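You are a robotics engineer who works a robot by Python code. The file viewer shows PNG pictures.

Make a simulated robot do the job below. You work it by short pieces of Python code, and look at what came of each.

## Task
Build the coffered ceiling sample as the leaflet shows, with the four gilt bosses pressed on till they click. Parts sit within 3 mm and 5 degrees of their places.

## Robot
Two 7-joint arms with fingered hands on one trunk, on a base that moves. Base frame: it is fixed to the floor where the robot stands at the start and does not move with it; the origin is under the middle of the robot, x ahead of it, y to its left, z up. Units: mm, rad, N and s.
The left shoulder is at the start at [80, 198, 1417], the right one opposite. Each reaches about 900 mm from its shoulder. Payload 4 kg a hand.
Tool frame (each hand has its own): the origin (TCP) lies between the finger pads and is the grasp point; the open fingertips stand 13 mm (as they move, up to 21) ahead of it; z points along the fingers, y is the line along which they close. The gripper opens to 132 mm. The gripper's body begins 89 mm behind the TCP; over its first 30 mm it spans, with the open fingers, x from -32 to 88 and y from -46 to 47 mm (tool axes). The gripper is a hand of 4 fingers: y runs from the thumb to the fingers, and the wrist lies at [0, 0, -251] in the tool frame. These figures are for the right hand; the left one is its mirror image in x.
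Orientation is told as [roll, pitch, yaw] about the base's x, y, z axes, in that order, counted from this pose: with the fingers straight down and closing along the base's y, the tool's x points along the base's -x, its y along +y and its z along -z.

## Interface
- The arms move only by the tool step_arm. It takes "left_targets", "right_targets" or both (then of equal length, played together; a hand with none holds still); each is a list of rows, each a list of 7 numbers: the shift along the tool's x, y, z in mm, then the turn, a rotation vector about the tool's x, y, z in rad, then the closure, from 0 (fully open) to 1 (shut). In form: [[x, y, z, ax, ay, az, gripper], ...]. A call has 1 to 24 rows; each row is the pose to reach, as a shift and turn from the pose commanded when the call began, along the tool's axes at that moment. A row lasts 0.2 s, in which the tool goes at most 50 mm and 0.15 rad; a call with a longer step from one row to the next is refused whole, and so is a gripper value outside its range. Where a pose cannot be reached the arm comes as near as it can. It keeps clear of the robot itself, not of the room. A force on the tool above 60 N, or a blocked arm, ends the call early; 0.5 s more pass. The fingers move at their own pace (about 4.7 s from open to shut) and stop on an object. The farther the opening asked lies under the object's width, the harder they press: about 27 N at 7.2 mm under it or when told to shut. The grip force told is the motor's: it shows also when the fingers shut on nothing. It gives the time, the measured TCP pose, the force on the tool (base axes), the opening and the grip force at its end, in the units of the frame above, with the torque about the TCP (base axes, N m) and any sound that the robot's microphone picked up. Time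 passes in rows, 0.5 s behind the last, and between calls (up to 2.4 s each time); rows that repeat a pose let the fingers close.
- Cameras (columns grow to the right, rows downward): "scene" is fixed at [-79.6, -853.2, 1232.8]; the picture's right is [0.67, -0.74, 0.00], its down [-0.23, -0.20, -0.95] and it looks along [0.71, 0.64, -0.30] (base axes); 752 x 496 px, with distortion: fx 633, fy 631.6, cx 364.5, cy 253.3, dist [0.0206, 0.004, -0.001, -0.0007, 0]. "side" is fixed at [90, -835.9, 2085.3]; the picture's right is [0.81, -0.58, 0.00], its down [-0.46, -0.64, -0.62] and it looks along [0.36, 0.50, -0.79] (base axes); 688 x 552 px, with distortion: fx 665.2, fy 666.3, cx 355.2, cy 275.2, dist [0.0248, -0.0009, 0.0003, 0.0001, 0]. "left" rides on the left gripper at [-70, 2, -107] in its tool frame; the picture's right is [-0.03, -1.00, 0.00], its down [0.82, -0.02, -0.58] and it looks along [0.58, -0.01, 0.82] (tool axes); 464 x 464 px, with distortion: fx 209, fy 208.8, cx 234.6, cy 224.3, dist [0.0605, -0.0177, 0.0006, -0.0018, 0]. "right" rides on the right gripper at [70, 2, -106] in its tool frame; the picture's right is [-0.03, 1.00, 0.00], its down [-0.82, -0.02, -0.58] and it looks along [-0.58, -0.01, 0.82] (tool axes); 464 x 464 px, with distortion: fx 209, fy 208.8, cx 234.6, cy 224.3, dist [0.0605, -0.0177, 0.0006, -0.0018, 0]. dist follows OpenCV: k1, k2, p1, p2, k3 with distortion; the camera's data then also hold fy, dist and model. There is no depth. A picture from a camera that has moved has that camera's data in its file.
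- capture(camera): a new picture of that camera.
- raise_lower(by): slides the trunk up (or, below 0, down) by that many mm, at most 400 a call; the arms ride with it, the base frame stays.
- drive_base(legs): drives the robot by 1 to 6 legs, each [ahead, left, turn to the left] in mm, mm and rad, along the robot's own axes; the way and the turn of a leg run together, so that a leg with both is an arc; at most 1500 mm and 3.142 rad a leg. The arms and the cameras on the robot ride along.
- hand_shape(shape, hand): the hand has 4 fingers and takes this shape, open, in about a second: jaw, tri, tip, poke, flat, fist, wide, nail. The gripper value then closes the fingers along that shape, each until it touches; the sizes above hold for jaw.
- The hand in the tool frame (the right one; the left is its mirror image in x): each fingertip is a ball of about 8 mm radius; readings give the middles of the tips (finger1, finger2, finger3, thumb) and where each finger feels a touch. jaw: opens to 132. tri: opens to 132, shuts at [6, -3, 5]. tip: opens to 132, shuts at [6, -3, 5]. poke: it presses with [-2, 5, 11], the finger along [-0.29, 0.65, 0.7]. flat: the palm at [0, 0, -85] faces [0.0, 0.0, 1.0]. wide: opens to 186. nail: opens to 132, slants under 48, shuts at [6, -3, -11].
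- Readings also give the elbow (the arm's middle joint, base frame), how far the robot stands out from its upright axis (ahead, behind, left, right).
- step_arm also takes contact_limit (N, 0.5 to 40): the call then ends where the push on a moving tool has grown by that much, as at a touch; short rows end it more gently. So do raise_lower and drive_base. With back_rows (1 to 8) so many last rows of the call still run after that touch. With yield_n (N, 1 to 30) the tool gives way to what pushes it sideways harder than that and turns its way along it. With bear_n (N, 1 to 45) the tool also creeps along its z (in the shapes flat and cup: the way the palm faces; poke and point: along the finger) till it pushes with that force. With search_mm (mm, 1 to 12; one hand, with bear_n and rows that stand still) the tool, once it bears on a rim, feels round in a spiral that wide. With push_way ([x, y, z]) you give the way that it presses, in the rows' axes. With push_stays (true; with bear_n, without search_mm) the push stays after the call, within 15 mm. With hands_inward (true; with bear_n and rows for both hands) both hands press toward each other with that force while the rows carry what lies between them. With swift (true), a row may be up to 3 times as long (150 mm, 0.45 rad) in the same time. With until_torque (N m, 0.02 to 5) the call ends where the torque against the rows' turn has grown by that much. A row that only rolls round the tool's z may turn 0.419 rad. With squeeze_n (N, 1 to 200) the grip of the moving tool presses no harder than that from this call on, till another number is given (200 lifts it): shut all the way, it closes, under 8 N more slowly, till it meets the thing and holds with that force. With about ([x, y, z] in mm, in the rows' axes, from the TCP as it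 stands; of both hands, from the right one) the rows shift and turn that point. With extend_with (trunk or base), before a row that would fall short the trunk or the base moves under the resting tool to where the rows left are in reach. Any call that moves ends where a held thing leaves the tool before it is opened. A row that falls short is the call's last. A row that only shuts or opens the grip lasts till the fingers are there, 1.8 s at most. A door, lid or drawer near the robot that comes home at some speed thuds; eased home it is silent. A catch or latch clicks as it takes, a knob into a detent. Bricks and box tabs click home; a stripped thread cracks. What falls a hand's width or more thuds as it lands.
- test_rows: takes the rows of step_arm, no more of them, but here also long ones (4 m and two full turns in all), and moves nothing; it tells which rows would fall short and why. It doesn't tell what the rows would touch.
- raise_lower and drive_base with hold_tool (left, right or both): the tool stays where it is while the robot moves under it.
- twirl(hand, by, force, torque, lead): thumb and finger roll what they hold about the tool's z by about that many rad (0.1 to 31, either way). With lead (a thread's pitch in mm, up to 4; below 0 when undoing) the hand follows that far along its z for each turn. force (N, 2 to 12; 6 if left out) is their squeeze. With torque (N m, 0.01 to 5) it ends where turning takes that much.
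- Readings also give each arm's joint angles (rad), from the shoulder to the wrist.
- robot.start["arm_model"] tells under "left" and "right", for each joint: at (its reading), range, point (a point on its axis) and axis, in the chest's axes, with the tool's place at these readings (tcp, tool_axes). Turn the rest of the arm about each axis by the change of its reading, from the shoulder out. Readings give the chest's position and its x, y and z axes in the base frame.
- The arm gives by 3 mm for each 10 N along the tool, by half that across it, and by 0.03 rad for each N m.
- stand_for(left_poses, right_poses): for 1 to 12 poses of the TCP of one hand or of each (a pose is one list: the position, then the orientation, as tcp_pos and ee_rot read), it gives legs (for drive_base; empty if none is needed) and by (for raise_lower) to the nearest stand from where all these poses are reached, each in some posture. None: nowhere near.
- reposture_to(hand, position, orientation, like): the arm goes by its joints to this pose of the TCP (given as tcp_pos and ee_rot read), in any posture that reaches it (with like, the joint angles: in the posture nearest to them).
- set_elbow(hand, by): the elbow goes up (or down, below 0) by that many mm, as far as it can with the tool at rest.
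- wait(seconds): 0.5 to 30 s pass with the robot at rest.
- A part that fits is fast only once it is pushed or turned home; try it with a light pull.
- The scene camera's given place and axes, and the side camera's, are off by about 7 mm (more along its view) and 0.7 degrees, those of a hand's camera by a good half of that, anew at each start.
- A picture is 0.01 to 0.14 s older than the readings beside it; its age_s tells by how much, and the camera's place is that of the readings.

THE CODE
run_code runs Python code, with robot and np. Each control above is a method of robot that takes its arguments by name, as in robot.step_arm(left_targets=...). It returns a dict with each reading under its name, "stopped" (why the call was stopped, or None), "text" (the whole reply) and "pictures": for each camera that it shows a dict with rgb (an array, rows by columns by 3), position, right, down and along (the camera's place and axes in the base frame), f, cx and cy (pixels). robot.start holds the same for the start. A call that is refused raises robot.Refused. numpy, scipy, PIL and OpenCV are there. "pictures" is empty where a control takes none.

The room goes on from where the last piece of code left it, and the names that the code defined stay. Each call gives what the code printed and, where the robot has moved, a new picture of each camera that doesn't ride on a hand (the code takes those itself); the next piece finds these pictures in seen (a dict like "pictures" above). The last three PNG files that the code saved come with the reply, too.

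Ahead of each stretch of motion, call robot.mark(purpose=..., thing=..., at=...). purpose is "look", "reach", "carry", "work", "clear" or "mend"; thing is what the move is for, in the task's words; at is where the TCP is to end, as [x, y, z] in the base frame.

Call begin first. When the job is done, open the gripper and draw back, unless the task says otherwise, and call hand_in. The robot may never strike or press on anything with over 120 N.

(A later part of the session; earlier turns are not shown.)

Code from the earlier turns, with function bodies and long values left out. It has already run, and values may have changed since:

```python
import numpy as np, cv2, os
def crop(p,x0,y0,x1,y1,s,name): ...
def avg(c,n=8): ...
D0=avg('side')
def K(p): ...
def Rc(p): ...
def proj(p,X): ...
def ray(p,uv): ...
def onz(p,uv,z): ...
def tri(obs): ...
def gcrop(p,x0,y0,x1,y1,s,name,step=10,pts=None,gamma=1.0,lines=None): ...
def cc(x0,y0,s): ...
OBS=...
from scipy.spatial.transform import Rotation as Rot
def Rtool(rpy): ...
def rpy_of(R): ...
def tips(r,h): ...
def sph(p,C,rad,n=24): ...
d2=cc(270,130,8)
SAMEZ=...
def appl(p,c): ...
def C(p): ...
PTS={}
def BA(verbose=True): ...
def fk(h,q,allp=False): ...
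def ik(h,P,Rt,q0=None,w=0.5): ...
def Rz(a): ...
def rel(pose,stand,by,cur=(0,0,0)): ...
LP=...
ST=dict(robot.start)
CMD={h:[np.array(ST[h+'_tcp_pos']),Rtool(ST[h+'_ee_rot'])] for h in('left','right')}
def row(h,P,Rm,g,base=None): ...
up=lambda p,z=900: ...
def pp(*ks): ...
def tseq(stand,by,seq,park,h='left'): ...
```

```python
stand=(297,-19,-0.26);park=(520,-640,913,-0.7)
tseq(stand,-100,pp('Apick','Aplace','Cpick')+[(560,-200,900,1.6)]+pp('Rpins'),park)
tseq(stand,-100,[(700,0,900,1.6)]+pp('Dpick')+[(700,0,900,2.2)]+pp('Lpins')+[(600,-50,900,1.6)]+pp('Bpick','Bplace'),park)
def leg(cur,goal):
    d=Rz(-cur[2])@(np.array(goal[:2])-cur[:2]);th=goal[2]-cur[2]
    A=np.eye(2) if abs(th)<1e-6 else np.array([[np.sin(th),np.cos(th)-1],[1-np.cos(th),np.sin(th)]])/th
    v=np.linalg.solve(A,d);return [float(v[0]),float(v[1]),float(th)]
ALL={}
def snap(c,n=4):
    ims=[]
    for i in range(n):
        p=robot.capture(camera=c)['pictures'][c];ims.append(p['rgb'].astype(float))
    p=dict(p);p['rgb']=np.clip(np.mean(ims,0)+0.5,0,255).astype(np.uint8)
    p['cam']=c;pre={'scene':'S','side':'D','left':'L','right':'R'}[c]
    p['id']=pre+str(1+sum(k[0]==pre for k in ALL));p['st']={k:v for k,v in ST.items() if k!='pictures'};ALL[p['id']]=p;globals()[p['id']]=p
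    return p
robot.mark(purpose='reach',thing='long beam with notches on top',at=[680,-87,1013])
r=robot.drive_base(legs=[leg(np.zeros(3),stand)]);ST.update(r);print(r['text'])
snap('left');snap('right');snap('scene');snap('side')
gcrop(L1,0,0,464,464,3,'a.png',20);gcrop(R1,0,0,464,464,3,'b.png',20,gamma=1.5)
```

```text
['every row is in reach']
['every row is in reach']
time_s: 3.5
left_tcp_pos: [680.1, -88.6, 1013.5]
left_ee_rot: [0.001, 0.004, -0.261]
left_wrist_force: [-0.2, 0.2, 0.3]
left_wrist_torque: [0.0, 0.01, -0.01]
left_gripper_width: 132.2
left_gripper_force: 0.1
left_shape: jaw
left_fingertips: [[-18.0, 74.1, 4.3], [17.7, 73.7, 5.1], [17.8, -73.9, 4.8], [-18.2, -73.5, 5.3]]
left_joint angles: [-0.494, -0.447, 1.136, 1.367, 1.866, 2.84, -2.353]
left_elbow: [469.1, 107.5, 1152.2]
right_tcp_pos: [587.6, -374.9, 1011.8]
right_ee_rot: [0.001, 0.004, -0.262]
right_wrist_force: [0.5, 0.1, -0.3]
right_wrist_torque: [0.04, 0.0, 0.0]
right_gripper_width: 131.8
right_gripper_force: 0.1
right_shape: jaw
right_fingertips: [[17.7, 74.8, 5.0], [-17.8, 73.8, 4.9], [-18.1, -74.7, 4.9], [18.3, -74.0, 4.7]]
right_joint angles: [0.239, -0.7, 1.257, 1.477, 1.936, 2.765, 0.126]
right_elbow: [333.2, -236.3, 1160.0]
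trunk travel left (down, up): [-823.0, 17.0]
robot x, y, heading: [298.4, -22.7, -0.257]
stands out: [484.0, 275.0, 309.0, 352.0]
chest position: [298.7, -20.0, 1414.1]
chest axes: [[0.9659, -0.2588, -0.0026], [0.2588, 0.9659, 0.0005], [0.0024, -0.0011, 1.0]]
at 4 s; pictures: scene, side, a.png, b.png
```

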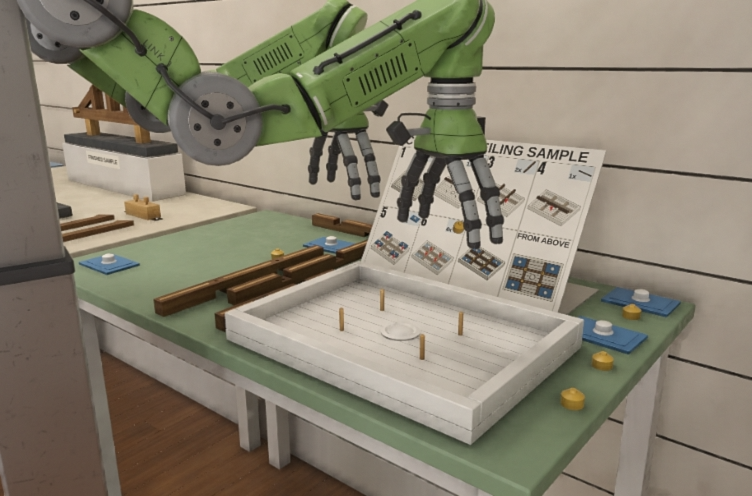

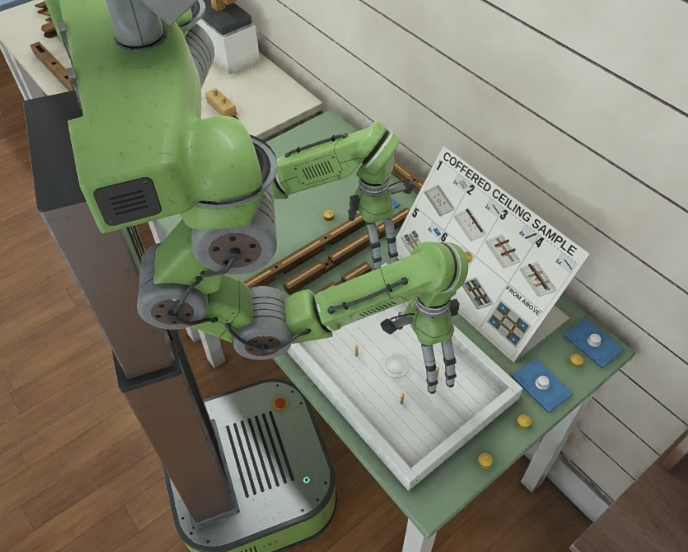

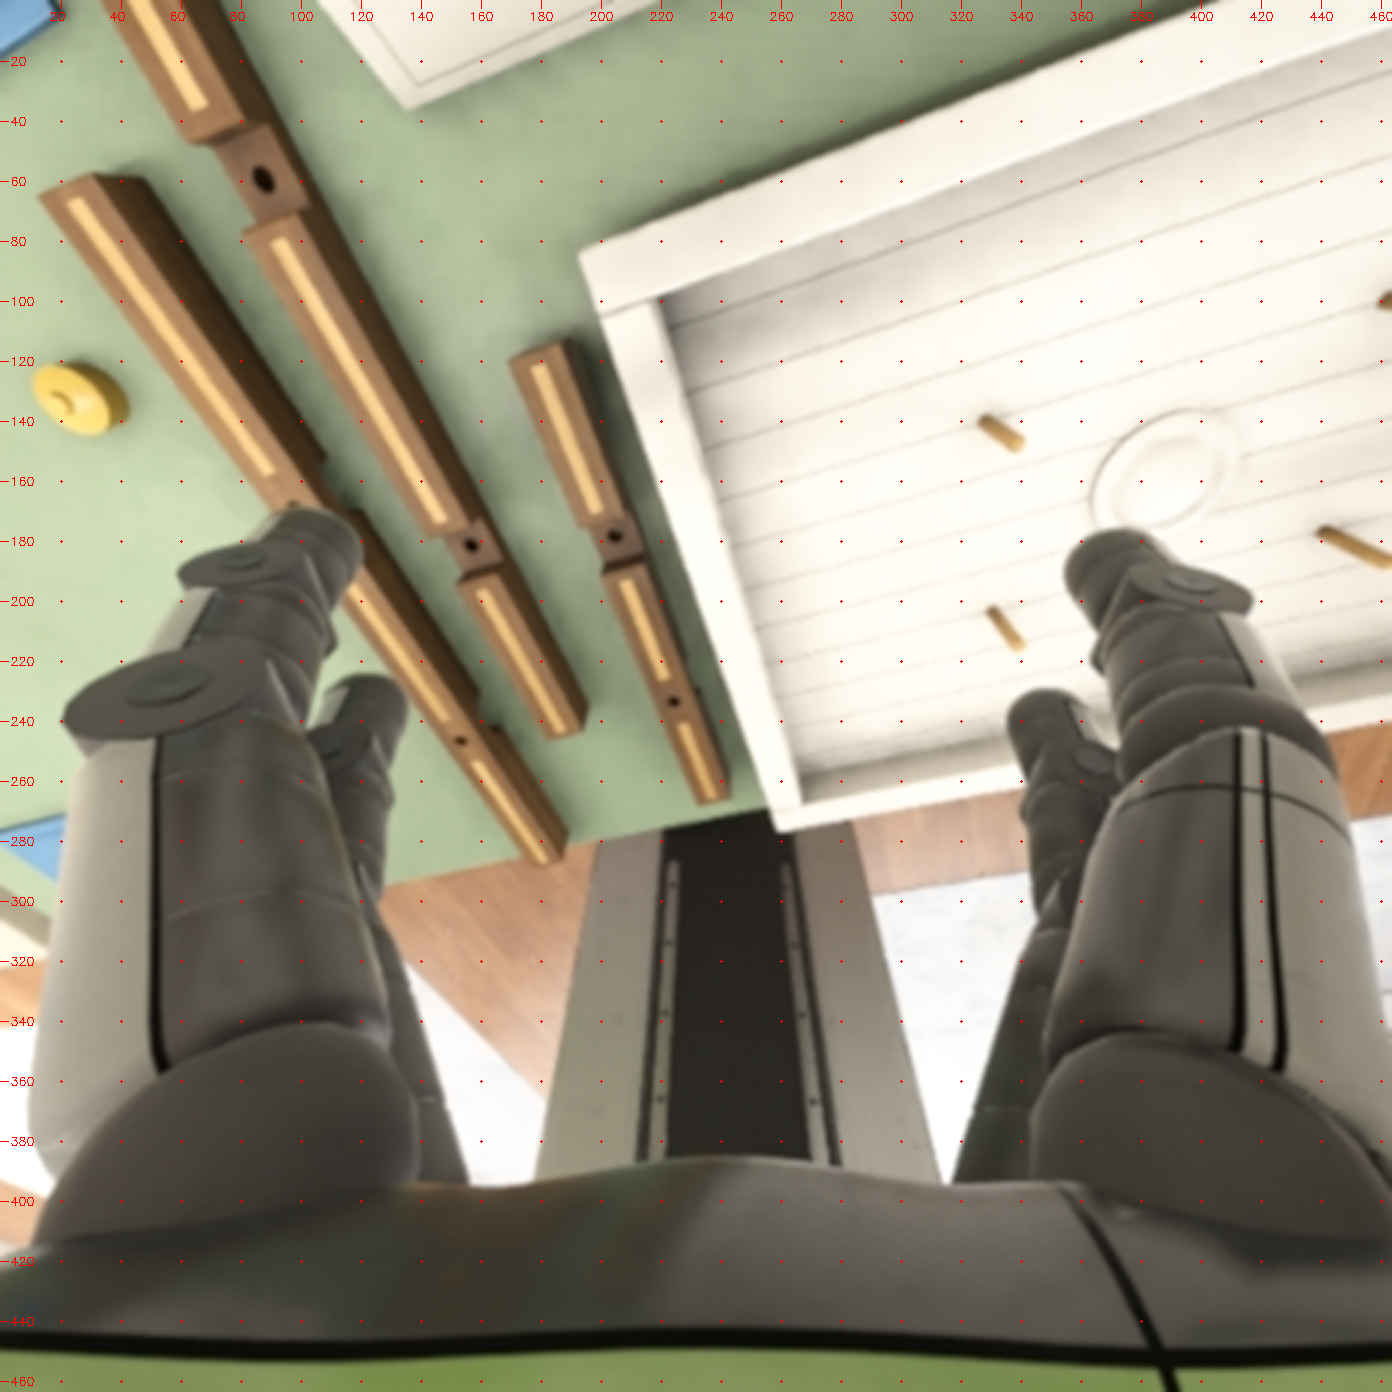

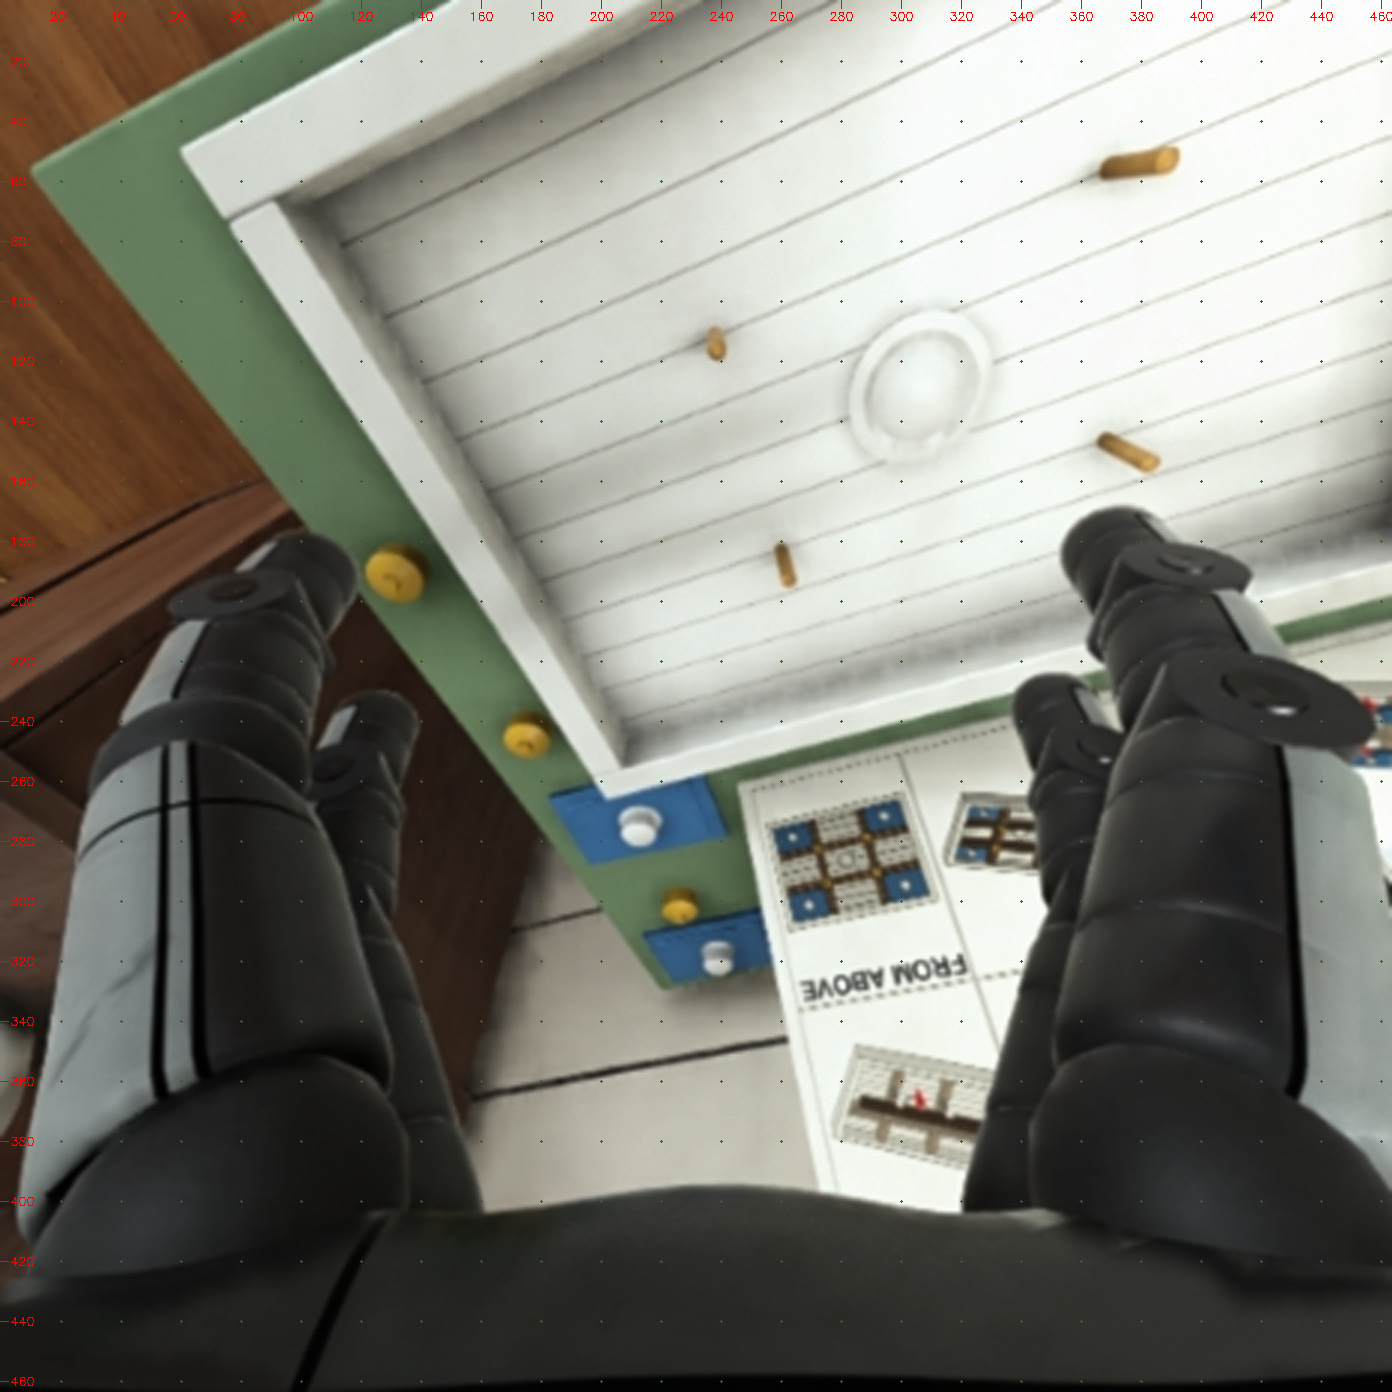

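```python
f3=cc(0,0,3)
def add(p,f,d,s=0.5):
    for k,u in d.items():
        OBS.setdefault(k,[]);OBS[k]=[e for e in OBS[k] if e[0]['id']!=p['id']]+[(p,f(*u),s)]
add(L1,f3,{'A_h1':(472,545),'A_h2':(263,180),'C_h2':(615,536),'oFL':(578,254),'iFL':(655,297),'oNL':(778,833),'iNL':(802,805),'boss4':(62,406),'pFLt':(1017,443),'pFLb':(986,422),'pNLt':(1019,645),'pNLb':(993,611),'pNRb':(1326,533),'leafBL':(407,111),'C_nl':(700,805),'B_fl':(38,196),'B_fr':(95,173),'C_fl':(509,360),'C_fr':(562,340)})
add(D0,d2,{'C_h2':(562,1244),'leafBL':(957,968),'B_fl':(722,665),'B_fr':(765,708),'C_fl':(768,1052),'C_fr':(812,1100)})
add(R1,f3,{'pNLt':(1167,160),'pNLb':(1110,168),'pFLt':(1150,463),'pFLb':(1106,441),'pNRt':(717,349),'pFRt':(788,581),'pFRb':(782,550),'iNR':(273,199),'iFR':(626,767),'oFR':(609,798),'boss1':(392,583),'boss2':(524,744),'boss3':(679,913),'knob1':(639,833),'knob2':(718,966),'P1c1':(550,797),'P1c2':(589,865),'P2c1':(643,934)})
robot.mark(purpose='reach',thing='long beam with notches on top',at=[680,-88,916])
r=robot.raise_lower(by=-97);ST.update(r)
def show(r,h):
    print(r['time_s'],'stopped',r['stopped']);print('\n'.join(l for l in r['text'].split('\n') if not l.startswith(('right' if h=='left' else 'left','time_s','trunk','robot x','stands','chest axes',h+'_elbow',h+'_shape'))))
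show(r,'left');show(r,'right')
snap('left');snap('right');snap('scene');snap('side')
def pj(p,pre=None): 
    return [u for u in proj(C(p),[v for k,v in PTS.items() if (v-p['position'])@p['along']>30])]
gcrop(L2,0,0,464,400,3,'a.png',20,pts=pj(L2));gcrop(R2,0,0,464,400,3,'b.png',20,gamma=1.5,pts=pj(R2))
```

```text
5.2 stopped None
left_tcp_pos: [677.1, -87.3, 916.8]
left_ee_rot: [0.001, 0.003, -0.261]
left_wrist_force: [0.0, 0.6, -0.7]
left_wrist_torque: [-0.02, -0.02, -0.02]
left_gripper_width: 132.2
left_gripper_force: 0.1
left_fingertips: [[-18.0, 74.1, 4.3], [17.7, 73.7, 5.1], [17.8, -73.9, 4.8], [-18.2, -73.5, 5.3]]
left_joint angles: [-0.494, -0.433, 1.098, 1.391, 1.861, 2.847, -2.36]
chest position: [296.6, -20.3, 1320.7]
5.2 stopped None
right_tcp_pos: [585.2, -374.9, 917.4]
right_ee_rot: [0.002, 0.002, -0.262]
right_wrist_force: [-0.5, 0.6, -0.8]
right_wrist_torque: [0.02, -0.02, -0.02]
right_gripper_width: 131.8
right_gripper_force: 0.0
right_fingertips: [[17.7, 74.8, 5.0], [-17.8, 73.8, 4.9], [-18.1, -74.7, 4.9], [18.3, -74.0, 4.7]]
right_joint angles: [0.237, -0.682, 1.222, 1.496, 1.93, 2.77, 0.12]
chest position: [296.6, -20.3, 1320.7]
at 5 s; pictures: scene, side, a.png, b.png
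```

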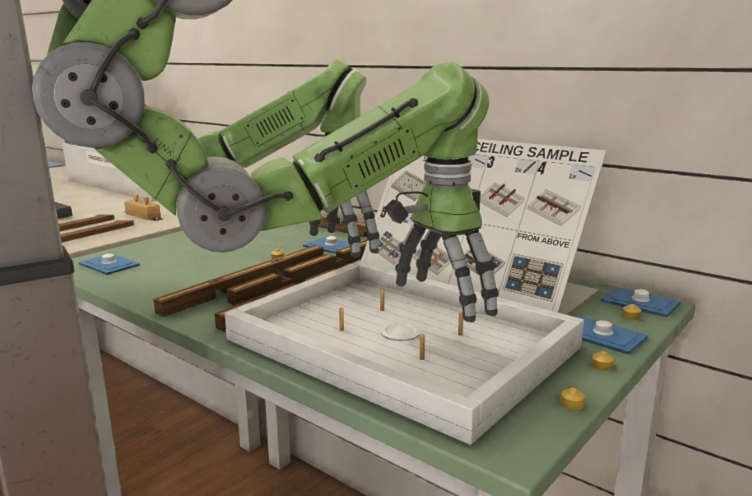

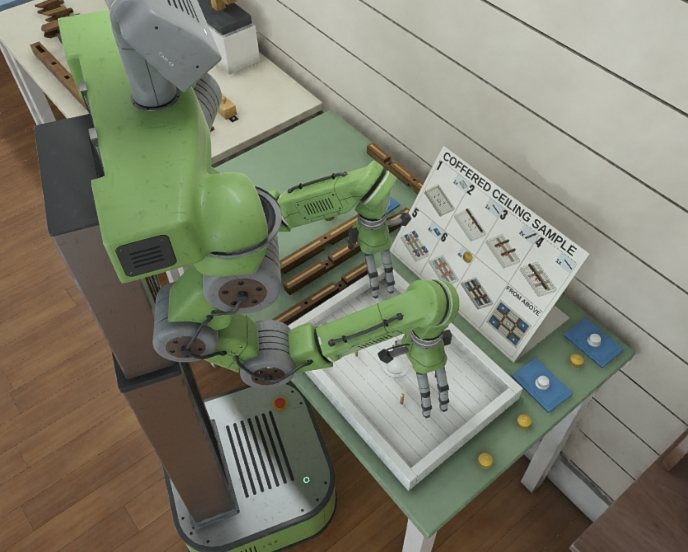

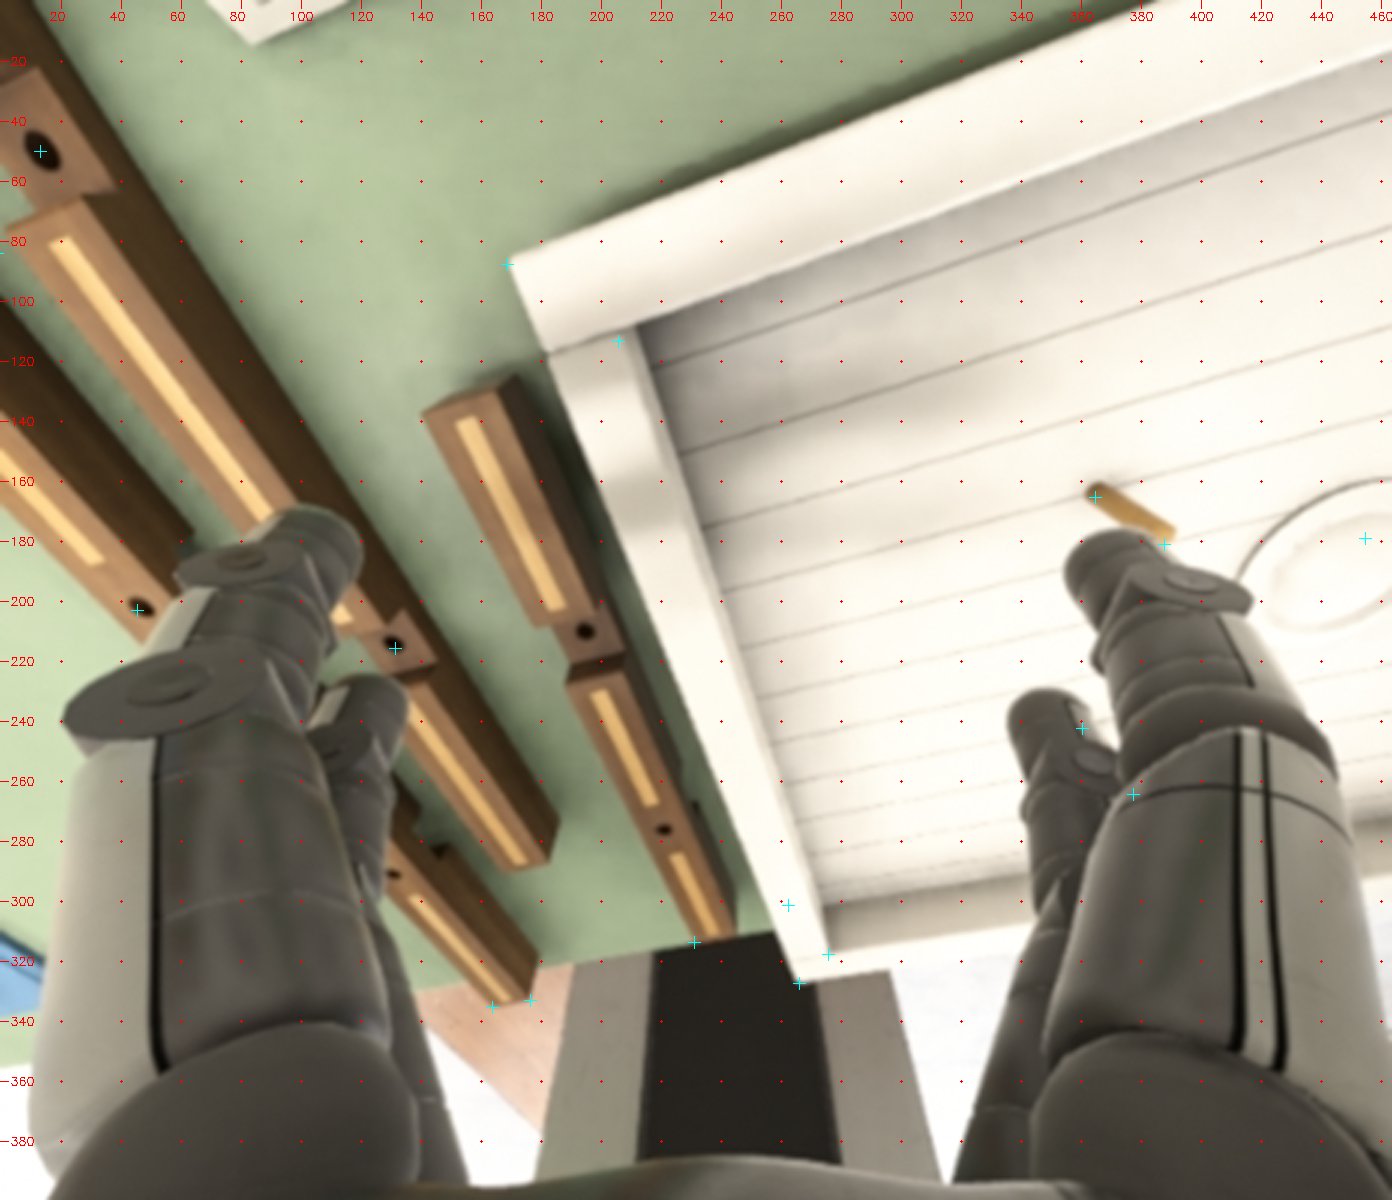

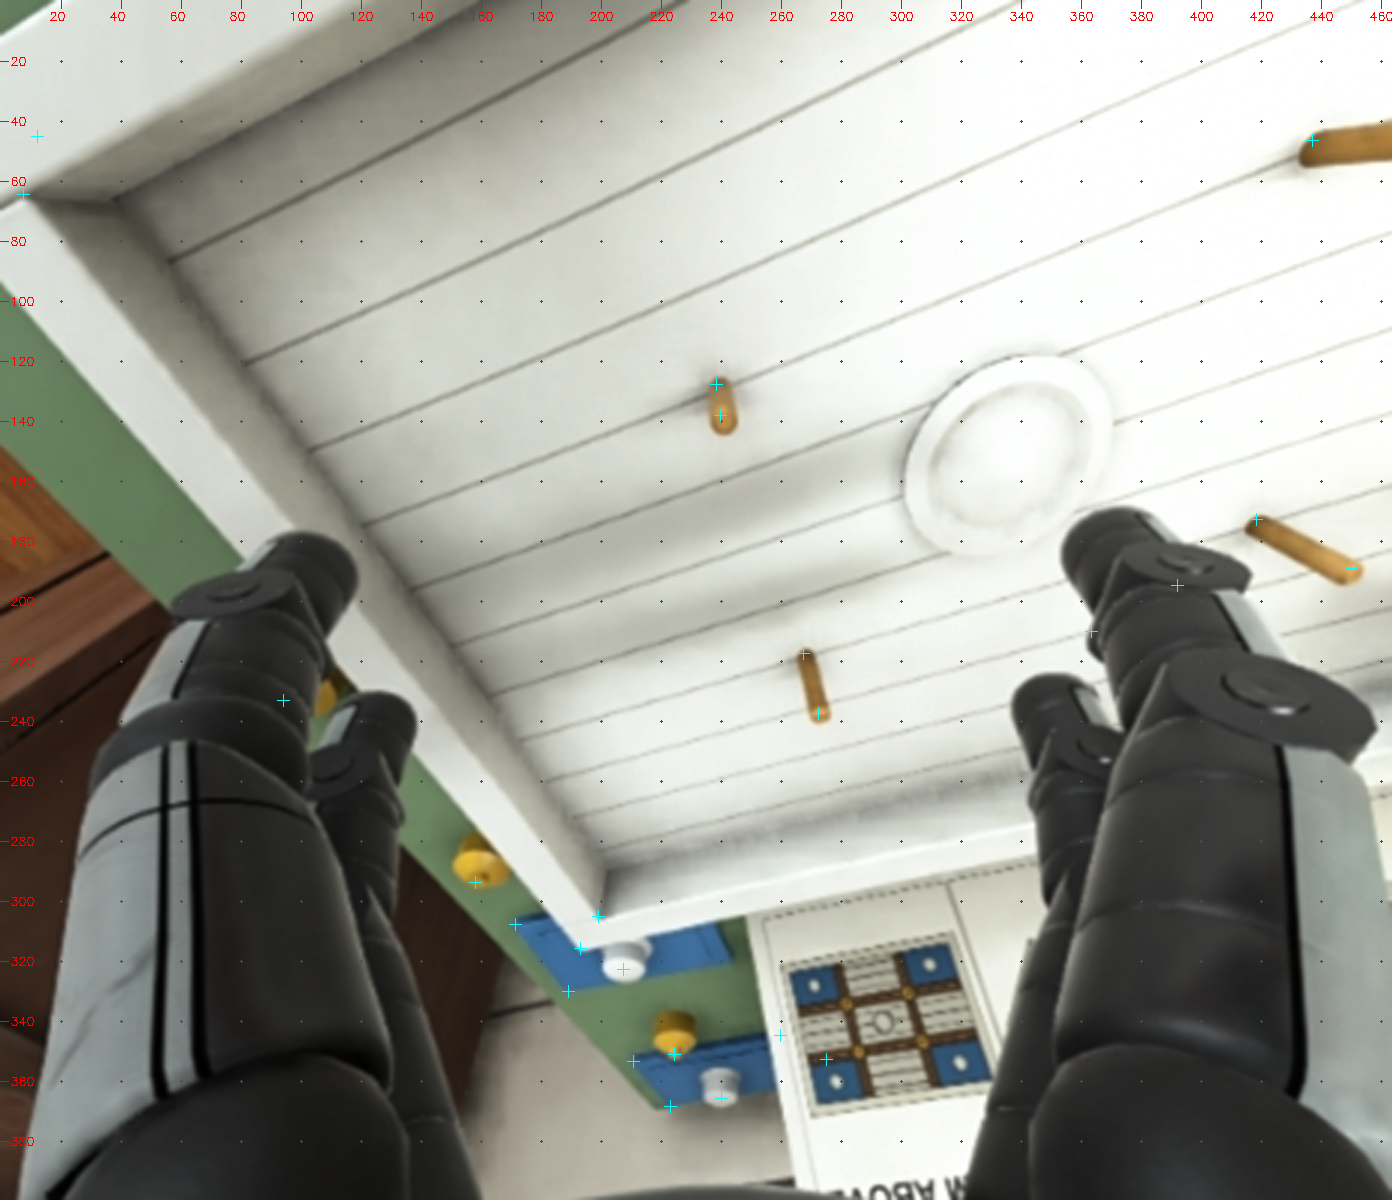

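```python
from scipy import ndimage as ndi
def blob(p,uv,r=10,s=6):
    g=p['rgb'][...,0].astype(np.float32)
    t=np.arange(-r*s,r*s+1)/s;U,V=np.meshgrid(uv[0]+t,uv[1]+t)
    w=ndi.map_coordinates(g,[V,U],order=3,mode='nearest')
    rr=np.hypot(U-uv[0],V-uv[1]);lo=w[rr<2].min();hi=np.median(w[(rr>r*0.7)&(rr<r)])
    m=w<(lo+hi)/2;lab,_=ndi.label(m);i=np.argmin(np.where(rr<2,w,999));m=lab==lab.ravel()[i]
    return np.array([U[m].mean(),V[m].mean()]),m.sum()/s/s
def addblob(p,f,d,s=0.25):
    for k,(X,Y,r) in d.items():
        u,a=blob(p,f(X,Y),r);add(p,lambda a,b:np.array([a,b]),{k:tuple(u)},s)
        z=816 if k in('A_h1','A_h2','C_h2') else 828
        q=C(p);e1=onz(q,u+[1,0],z)-onz(q,u,z);e2=onz(q,u+[0,1],z)-onz(q,u,z)
        print(p['id'],k,u-f(X,Y),'dia',2*np.sqrt(a*np.linalg.norm(np.cross(e1,e2))/np.pi))
addblob(L2,f3,{'A_h2':(42,151,12),'C_h2':(585,631,6),'C_h1':(664,829,5),'B_h2':(141,607,7),'B_h1':(393,874,4)})
addblob(L1,f3,{'A_h1':(472,545,5),'A_h2':(263,180,8),'C_h2':(615,536,5),'C_h1':(673,702,4),'B_h1':(460,741,4)})
add(L2,f3,{'A_h1':(393,645),'oFL':(508,260),'iFL':(633,325),'oNL':(799,982),'iNL':(829,953),'pFLb':(1097,494),'leafBL':(252,47),'C_fl':(421,414),'C_fr':(497,387)})
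add(R2,f3,{'pNRt':(724,420),'pFRt':(820,715),'pFRb':(807,657),'pFLt':(1349,570),'pFLb':(1258,526),'pNLb':(1314,149),'iNR':(26,197),'iFR':(602,918),'oFR':(584,949),'knob1':(624,969),'P1c1':(516,922),'P1c2':(570,990)})
OBS['iFL']=[e for e in OBS['iFL'] if e[0]['id'] in('L1','L2','R0')]
OBS['oFL']=[e for e in OBS['oFL'] if e[0]['id']!='S0']
OBS['iNR']=[e for e in OBS['iNR'] if e[0]['id']!='S0']
SAMEZ[4]+=['B_fl','B_fr','C_fl','C_fr','C_h1','B_h1'];SAMEZ[5]+=['C_h2']
BA()
d=lambda a,b:(round(np.linalg.norm((PTS[a]-PTS[b])[:2]),2),round(np.degrees(np.arctan2(*(PTS[b]-PTS[a])[1::-1])),2))
for a,b in [('pNLt','pFLt'),('pNRt','pFRt'),('pNRt','pNLt'),('pFRt','pFLt'),('A_h1','A_h2'),('B_h1','B_h2'),('C_h1','C_h2'),('iNL','iFL'),('iNR','iFR'),('iNR','iNL'),('iFR','iFL'),('B_nl','B_fl'),('C_nl','C_fl')]:print(a,b,d(a,b))
```

```text
L2 A_h2 [-0.09 -0.03] dia 7.636358157420853
L2 C_h2 [0.04 0.02] dia 6.877668883383521
L2 C_h1 [-0.08  0.18] dia 6.52044571432498
L2 B_h2 [0.23 0.03] dia 6.809543103403831
L2 B_h1 [-0.11  0.05] dia 6.049662630842536
L1 A_h1 [-0.32  0.03] dia 6.3621826553223055
L1 A_h2 [ 0.08 -0.2 ] dia 7.185038194626044
L1 C_h2 [-0.05 -0.01] dia 6.4077864614768085
L1 C_h1 [ 0.09 -0.17] dia 6.405239976181041
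L1 B_h1 [ 0.16 -0.09] dia 6.47649897097424
cost 72.27815938724206 260
scene [ 2.62 -4.14  7.63] [ 0.41  1.31 -0.19] sd [1.45 1.14 1.56] [0.07 0.09 0.06]
side [ 1.18 -1.04 -1.3 ] [-0.06 -0.19 -0.13] sd [2.88 3.21 2.58] [0.12 0.11 0.1 ]
left [-2.35 -0.23  1.64] [-0.26  0.24  0.16] sd [0.85 0.81 0.7 ] [0.14 0.14 0.1 ]
right [-1.25 -1.16  0.99] [ 0.12  0.01 -0.34] sd [0.71 0.64 0.62] [0.1  0.11 0.1 ]
pNLt [ 549.22 -211.43  856.82] sd [0.6 0.6 0.6] S0[0.2 0.2] D0[0.2 0.4] R0[-0.1  0.1] L1[0.3 0.8] R1[0.5 0.3]
pNLb [ 549.23 -211.44  821.26] sd [0.6 0.6 0.7] S0[-0.  -0.3] D0[-0.  -0.3] R0[ 0.2 -0.1] L1[-0.   0.1] R1[-0.2  0.2] R2[-0.1 -0.2]
pFLt [ 649.06 -205.66  856.83] sd [0.7 0.6 0.6] S0[0.3 0.4] D0[0.  0.3] R0[ 0.2 -0.1] L1[0.2 0.5] R1[0.3 0.2] R2[0.2 0.6]
pFLb [ 649.07 -205.67  821.44] sd [0.7 0.6 0.7] S0[ 0.1 -0.4] D0[ 0.  -0.3] R0[ 0.4 -0.1] L1[-0.1  0.1] R1[-0.4 -0.4] L2[ 0.1 -0.4] R2[-0.2 -0.7]
pFRt [ 657.44 -355.98  857.04] sd [0.8 0.7 0.7] S0[0.2 0.2] D0[0.2 0.3] R0[-0.  -0.1] R1[ 0.4 -0. ] R2[0.2 0.1]
pFRb [ 657.44 -355.98  821.3 ] sd [0.8 0.7 0.7] S0[ 0.1 -0.2] D0[ 0.1 -0.5] R0[0.2 0. ] R1[-0.3 -0.4] R2[-0.3 -0.2]
pNRt [ 557.35 -361.55  857.09] sd [0.6 0.6 0.7] S0[0.3 0.3] D0[0.  0.2] R0[-0.1 -0. ] R1[0.2 0.1] R2[-0.2 -0.1]
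pNRb [ 557.35 -361.57  821.33] sd [0.6 0.6 0.7] S0[-0.1 -0.3] D0[ 0.1 -0.2] R0[ 0.1 -0.1] L1[-0.4 -0.2]
oFL [749.27 -56.12 847.68] sd [0.8 0.8 0.7] D0[-0.1 -0. ] R0[-0.6  0.1] L1[-0.1 -0.2] L2[-0.1  0.3]
oFR [ 773.87 -492.52  847.64] sd [1.2 0.9 0.7] S0[ 0.1 -0.2] D0[-0.  -0.3] R0[ 0.2 -0. ] R1[-0.2 -0.2] R2[-0.3 -0.1]
iFL [730.79 -79.39 847.59] sd [0.8 0.8 0.7] R0[-1.7  0.6] L1[ 0.4 -0.2] L2[-0.7  0.4]
iFR [ 753.03 -474.6   847.62] sd [1.1 0.9 0.7] S0[ 0.1 -0.4] D0[ 0.  -0.2] R0[ 0.3 -0. ] R1[-0.7  0. ] R2[-0.1 -0.4]
iNL [454.27 -92.43 847.74] sd [0.6 0.6 0.6] S0[ 0.  -0.1] R0[ 0.  -0.2] L0[-0.1 -0.1] L1[ 0.2 -0.3] L2[0. 0.]
iNR [ 475.63 -491.47  847.7 ] sd [0.7 0.9 0.7] D0[0.  0.1] R1[0.1 0.1] R2[-0.  -0.1]
oNRb [ 456.93 -511.65  803.27] sd [1.  0.9 0.8] S0[-0.1 -0.1] D0[0.1 0.1]
oNL [432.41 -74.81 847.78] sd [0.6 0.7 0.7] S0[-0.3  0.1] L0[-0.2 -0.2] L1[ 0.7 -0.4] L2[0.2 0. ]
oNLb [432.05 -74.28 803.32] sd [0.7 0.8 0.8] S0[0.2 0. ] L0[-0.1  0.1]
B_h2 [685.02 110.53 827.3 ] sd [0.9 1.1 0.7] S0[0.2 0.2] D0[-0.2  0.2] L2[-0.  0.]
A_h1 [646.18  46.33 814.2 ] sd [0.8 0.9 0.9] S0[-0.4 -0.2] D0[ 0.1 -0. ] L1[ 0. -0.] L2[ 0.1 -0.4]
A_h2 [795.82  54.7  814.19] sd [1.  1.  0.9] S0[-1.2  0.1] D0[ 0.1 -0.1] L2[-0.1  0. ] L1[ 0.2 -0.1]
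B_nl [412.08 106.44 827.17] sd [0.8 0.9 0.7] S0[-0.  -0.4] L0[0.1 0. ]
B_nr [413.51  82.26 827.29] sd [0.7 0.9 0.7] S0[0.1 0.1] L0[-0.1  0. ]
C_nl [446.24 -23.99 827.25] sd [0.7 0.8 0.7] S0[-0.3  0.1] L0[ 0.3 -0.1] L1[-0.7  0.1]
boss1 [ 619.13 -553.67  821.35] sd [1.  0.9 0.8] S0[-0.1  0.1] D0[-0.2 -0.2] R1[-0.4  0.4]
boss2 [ 741.47 -539.14  821.43] sd [1.2 1.  0.8] S0[-0.2  0.3] D0[-0.1  0.1] R1[0.  1.1]
boss3 [ 939.85 -501.76  821.4 ] sd [1.7 1.2 0.9] S0[-0.1  0.3] D0[-0.1  0.1] R1[0.1 1.6]
boss4 [745.53 183.3  821.4 ] sd [1.1 1.4 0.8] S0[0.2 0.2] D0[ 0.1 -0.1] L1[-0.1  0.2]
knob1 [ 837.26 -498.35  821.8 ] sd [1.4 1.  1. ] S0[-0.  -0.2] D0[0.1 0.1] R1[-0.1  0. ] R2[ 0.1 -0.2]
knob2 [1010.61 -490.12  821.85] sd [1.9 1.3 1. ] S0[ 0.1 -0.1] D0[ 0.  -0.1] R1[ 0.1 -0.6]
knob3 [882.42 158.1  821.82] sd [1.8 1.8 1. ] S0[ 0.1 -0. ] D0[-0.1 -0. ]
P1c1 [ 801.88 -552.79  804.75] sd [1.3 1.1 1. ] S0[-0.   0.3] D0[-0.2  0. ] R1[0.  0.1] R2[0.1 0.5]
P1c2 [ 877.1 -552.7  804.7] sd [1.5 1.2 1. ] S0[ 0.  -0.3] D0[0.1 0.3] R1[ 0.8 -0.6] R2[-0.3  0.2]
P2c0 [ 973.14 -436.3   804.7 ] sd [1.8 1.3 1. ] S0[ 0.1 -0.1] D0[-0.2 -0. ]
P2c1 [ 976.97 -545.74  804.72] sd [1.8 1.3 1. ] S0[ 0.1 -0. ] D0[-0.1  0.2] R1[0.3 0.2]
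P2c2 [1053.21 -543.08  804.74] sd [2.  1.4 1. ] S0[-0.2  0. ] D0[0.2 0.1]
leafTL [ 953.2     6.03 1064.84] sd [2.  1.8 1.3] S0[0.2 0. ] D0[-0.2 -0.1]
leafTR [ 978.18 -413.55 1065.56] sd [2.  1.3 1.1] S0[0.1 0. ] D0[-0.1 -0.1]
leaffoot [1019.35 -412.43  803.25] sd [2.4 1.5 1.6] S0[-0.2 -0. ] D0[0.2 0.1]
C_h2 [634.64 -26.91 814.15] sd [0.8 0.7 0.9] D0[0.1 0. ] L2[-0.   0.2] L1[ 0.  -0.2]
leafBL [802.98  -3.11 804.76] sd [1.2 1.5 3. ] L1[-0.1  0. ] D0[-0.3 -0.3] L2[ 0.2 -0.1]
B_fl [807.13 128.6  827.27] sd [1.1 1.3 0.8] L1[ 0.  -0.1] D0[-0.3 -0. ]
B_fr [807.98 104.17 827.26] sd [1.1 1.2 0.8] L1[-0.   0.1] D0[0.2 0. ]
C_fl [721.77 -11.57 827.31] sd [0.8 0.9 0.8] L1[-0.4  0.3] D0[-0.3  0.1] L2[ 0.3 -0.4]
C_fr [723.5  -35.58 827.25] sd [0.8 0.8 0.8] L1[-0.3  0.5] D0[0.6 0. ] L2[ 0.1 -0.2]
C_h1 [533.91 -30.83 827.27] sd [0.9 0.7 0.8] L2[ 0. -0.] L1[-0.  0.]
B_h1 [534.74 102.39 827.26] sd [1.  1.  0.8] L2[0. 0.] L1[-0. -0.]
pNLt pFLt (np.float64(100.0), np.float64(3.31))
pNRt pFRt (np.float64(100.25), np.float64(3.19))
pNRt pNLt (np.float64(150.34), np.float64(93.1))
pFRt pFLt (np.float64(150.55), np.float64(93.19))
A_h1 A_h2 (np.float64(149.87), np.float64(3.2))
B_h1 B_h2 (np.float64(150.49), np.float64(3.1))
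C_h1 C_h2 (np.float64(100.81), np.float64(2.23))
iNL iFL (np.float64(276.83), np.float64(2.7))
iNR iFR (np.float64(277.92), np.float64(3.48))
iNR iNL (np.float64(399.62), np.float64(93.06))
iFR iFL (np.float64(395.83), np.float64(93.22))
B_nl B_fl (np.float64(395.67), np.float64(3.21))
C_nl C_fl (np.float64(275.81), np.float64(2.58))
at 5 s; pictures: none, as the robot has not moved
```

```python
from scipy.interpolate import PchipInterpolator
POSE={}
def sync(h):
    e=np.array(ST[h+'_ee_rot'],float);y=e[2]
    if h in POSE: y+=2*np.pi*np.round((POSE[h][5]-y)/(2*np.pi))
    POSE[h]=np.r_[ST[h+'_tcp_pos'],e[0],e[1],y]
sync('left');sync('right')
GR={'left':0.,'right':0.}
def full(w): 
    w=np.array(w,float);return np.r_[w[:3],0,0,w[3]] if len(w)==4 else w
def path(h,wps,vmax=42,wmax=0.135,n=None,ease=True):
    W=np.array([POSE[h]]+[full(w) for w in wps])
    cost=lambda A:np.maximum(np.linalg.norm(np.diff(A[:,:3],axis=0),axis=1)/vmax,np.linalg.norm(np.diff(A[:,3:],axis=0),axis=1)/wmax)+1e-6
    t=np.r_[0,np.cumsum(cost(W)**0.7)];F=PchipInterpolator(t,W)(np.linspace(0,t[-1],600))
    s=np.r_[0,np.cumsum(cost(F))]
    N=max(n or 0,int(np.ceil(s[-1]+(1 if ease else 0))),1)
    w=np.ones(N)
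    if ease and N>2: w[0]=w[-1]=0.5
    u=np.cumsum(w)/w.sum()*s[-1]
    return np.stack([np.interp(u,s,F[:,i]) for i in range(6)],1)
def mkrows(h,Pth,g):
    b=(POSE[h][:3],Rtool(POSE[h][3:]));g=np.broadcast_to(g,len(Pth))
    return [row(h,p[:3],Rtool(p[3:]),gg,b) for p,gg in zip(Pth,g)]
def run(paths,gs=None,quiet=False,**kw):
    gs=gs or {};args={}
    for h,Pth in paths.items(): args[h+'_targets']=mkrows(h,Pth,gs.get(h,GR[h]))
    r=robot.step_arm(**args,**kw);ST.update(r)
    for h,Pth in paths.items():
        GR[h]=args[h+'_targets'][-1][6];POSE[h]=np.array(Pth[-1],float)
        if r['stopped'] or any(k in kw for k in('bear_n','yield_n')): sync(h)
        if not quiet: show(r,h)
    return r
def go(h,wps,g=None,n=None,vmax=42,ease=True,**kw):
    return run({h:path(h,wps,vmax=vmax,n=n,ease=ease)},None if g is None else {h:g},**kw)
def test(h,Pth):
    r=robot.test_rows(**{h+'_targets':mkrows(h,Pth,GR[h])});t=r['text'].split('\n')[0];print(len(Pth),t);return t.startswith('every')
gw=lambda w:1-w/132
Ac=(PTS['A_h1']+PTS['A_h2'])/2;yA=np.radians(3.2)
pl=path('left',[(Ac[0]-8,Ac[1]-25,905,0.0),(Ac[0],Ac[1],860,yA)],n=14)
pr=path('right',[(520,-640,917,-0.7)],n=14)
robot.mark(purpose='reach',thing='long beam with notches on top',at=[Ac[0],Ac[1],860])
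r=run({'left':pl,'right':pr},{'left':gw(44),'right':0})
snap('left');snap('scene');snap('side')
gcrop(L3,0,0,464,400,3,'a.png',20,pts=pj(L3));gcrop(S3,220,130,400,330,6,'b.png',20,lines=[sph(C(S3),t,8) for t in tips(ST,'left')])
```

```text
9.1 stopped None
left_tcp_pos: [722.5, 48.7, 859.3]
left_ee_rot: [0.003, -0.005, 0.055]
left_wrist_force: [-0.1, -0.1, 0.1]
left_wrist_torque: [-0.01, -0.01, -0.05]
left_gripper_width: 43.8
left_gripper_force: 0.1
left_fingertips: [[-17.5, 28.0, 4.5], [18.5, 28.4, 4.5], [18.1, -29.0, 5.0], [-18.2, -29.8, 4.9]]
left_joint angles: [-0.07, -0.461, 0.819, 1.618, 2.082, 2.59, -2.241]
left joints allow a turn about the tool's z of: [1.047, -5.411]
chest position: [296.9, -21.5, 1319.6]
9.1 stopped None
right_tcp_pos: [521.2, -640.4, 915.4]
right_ee_rot: [0.003, -0.001, -0.701]
right_wrist_force: [0.2, 1.3, 0.3]
right_wrist_torque: [-0.03, 0.0, 0.0]
right_gripper_width: 131.8
right_gripper_force: 0.2
right_fingertips: [[17.7, 74.8, 5.0], [-17.8, 73.8, 4.9], [-18.1, -74.7, 4.9], [18.3, -74.0, 4.7]]
right_joint angles: [0.859, 0.017, 0.918, 1.042, 2.077, 2.604, 0.086]
right joints allow a turn about the tool's z of: [3.142, -3.491]
chest position: [296.9, -21.5, 1319.6]
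at 9 s; pictures: scene, side, a.png, b.png
```

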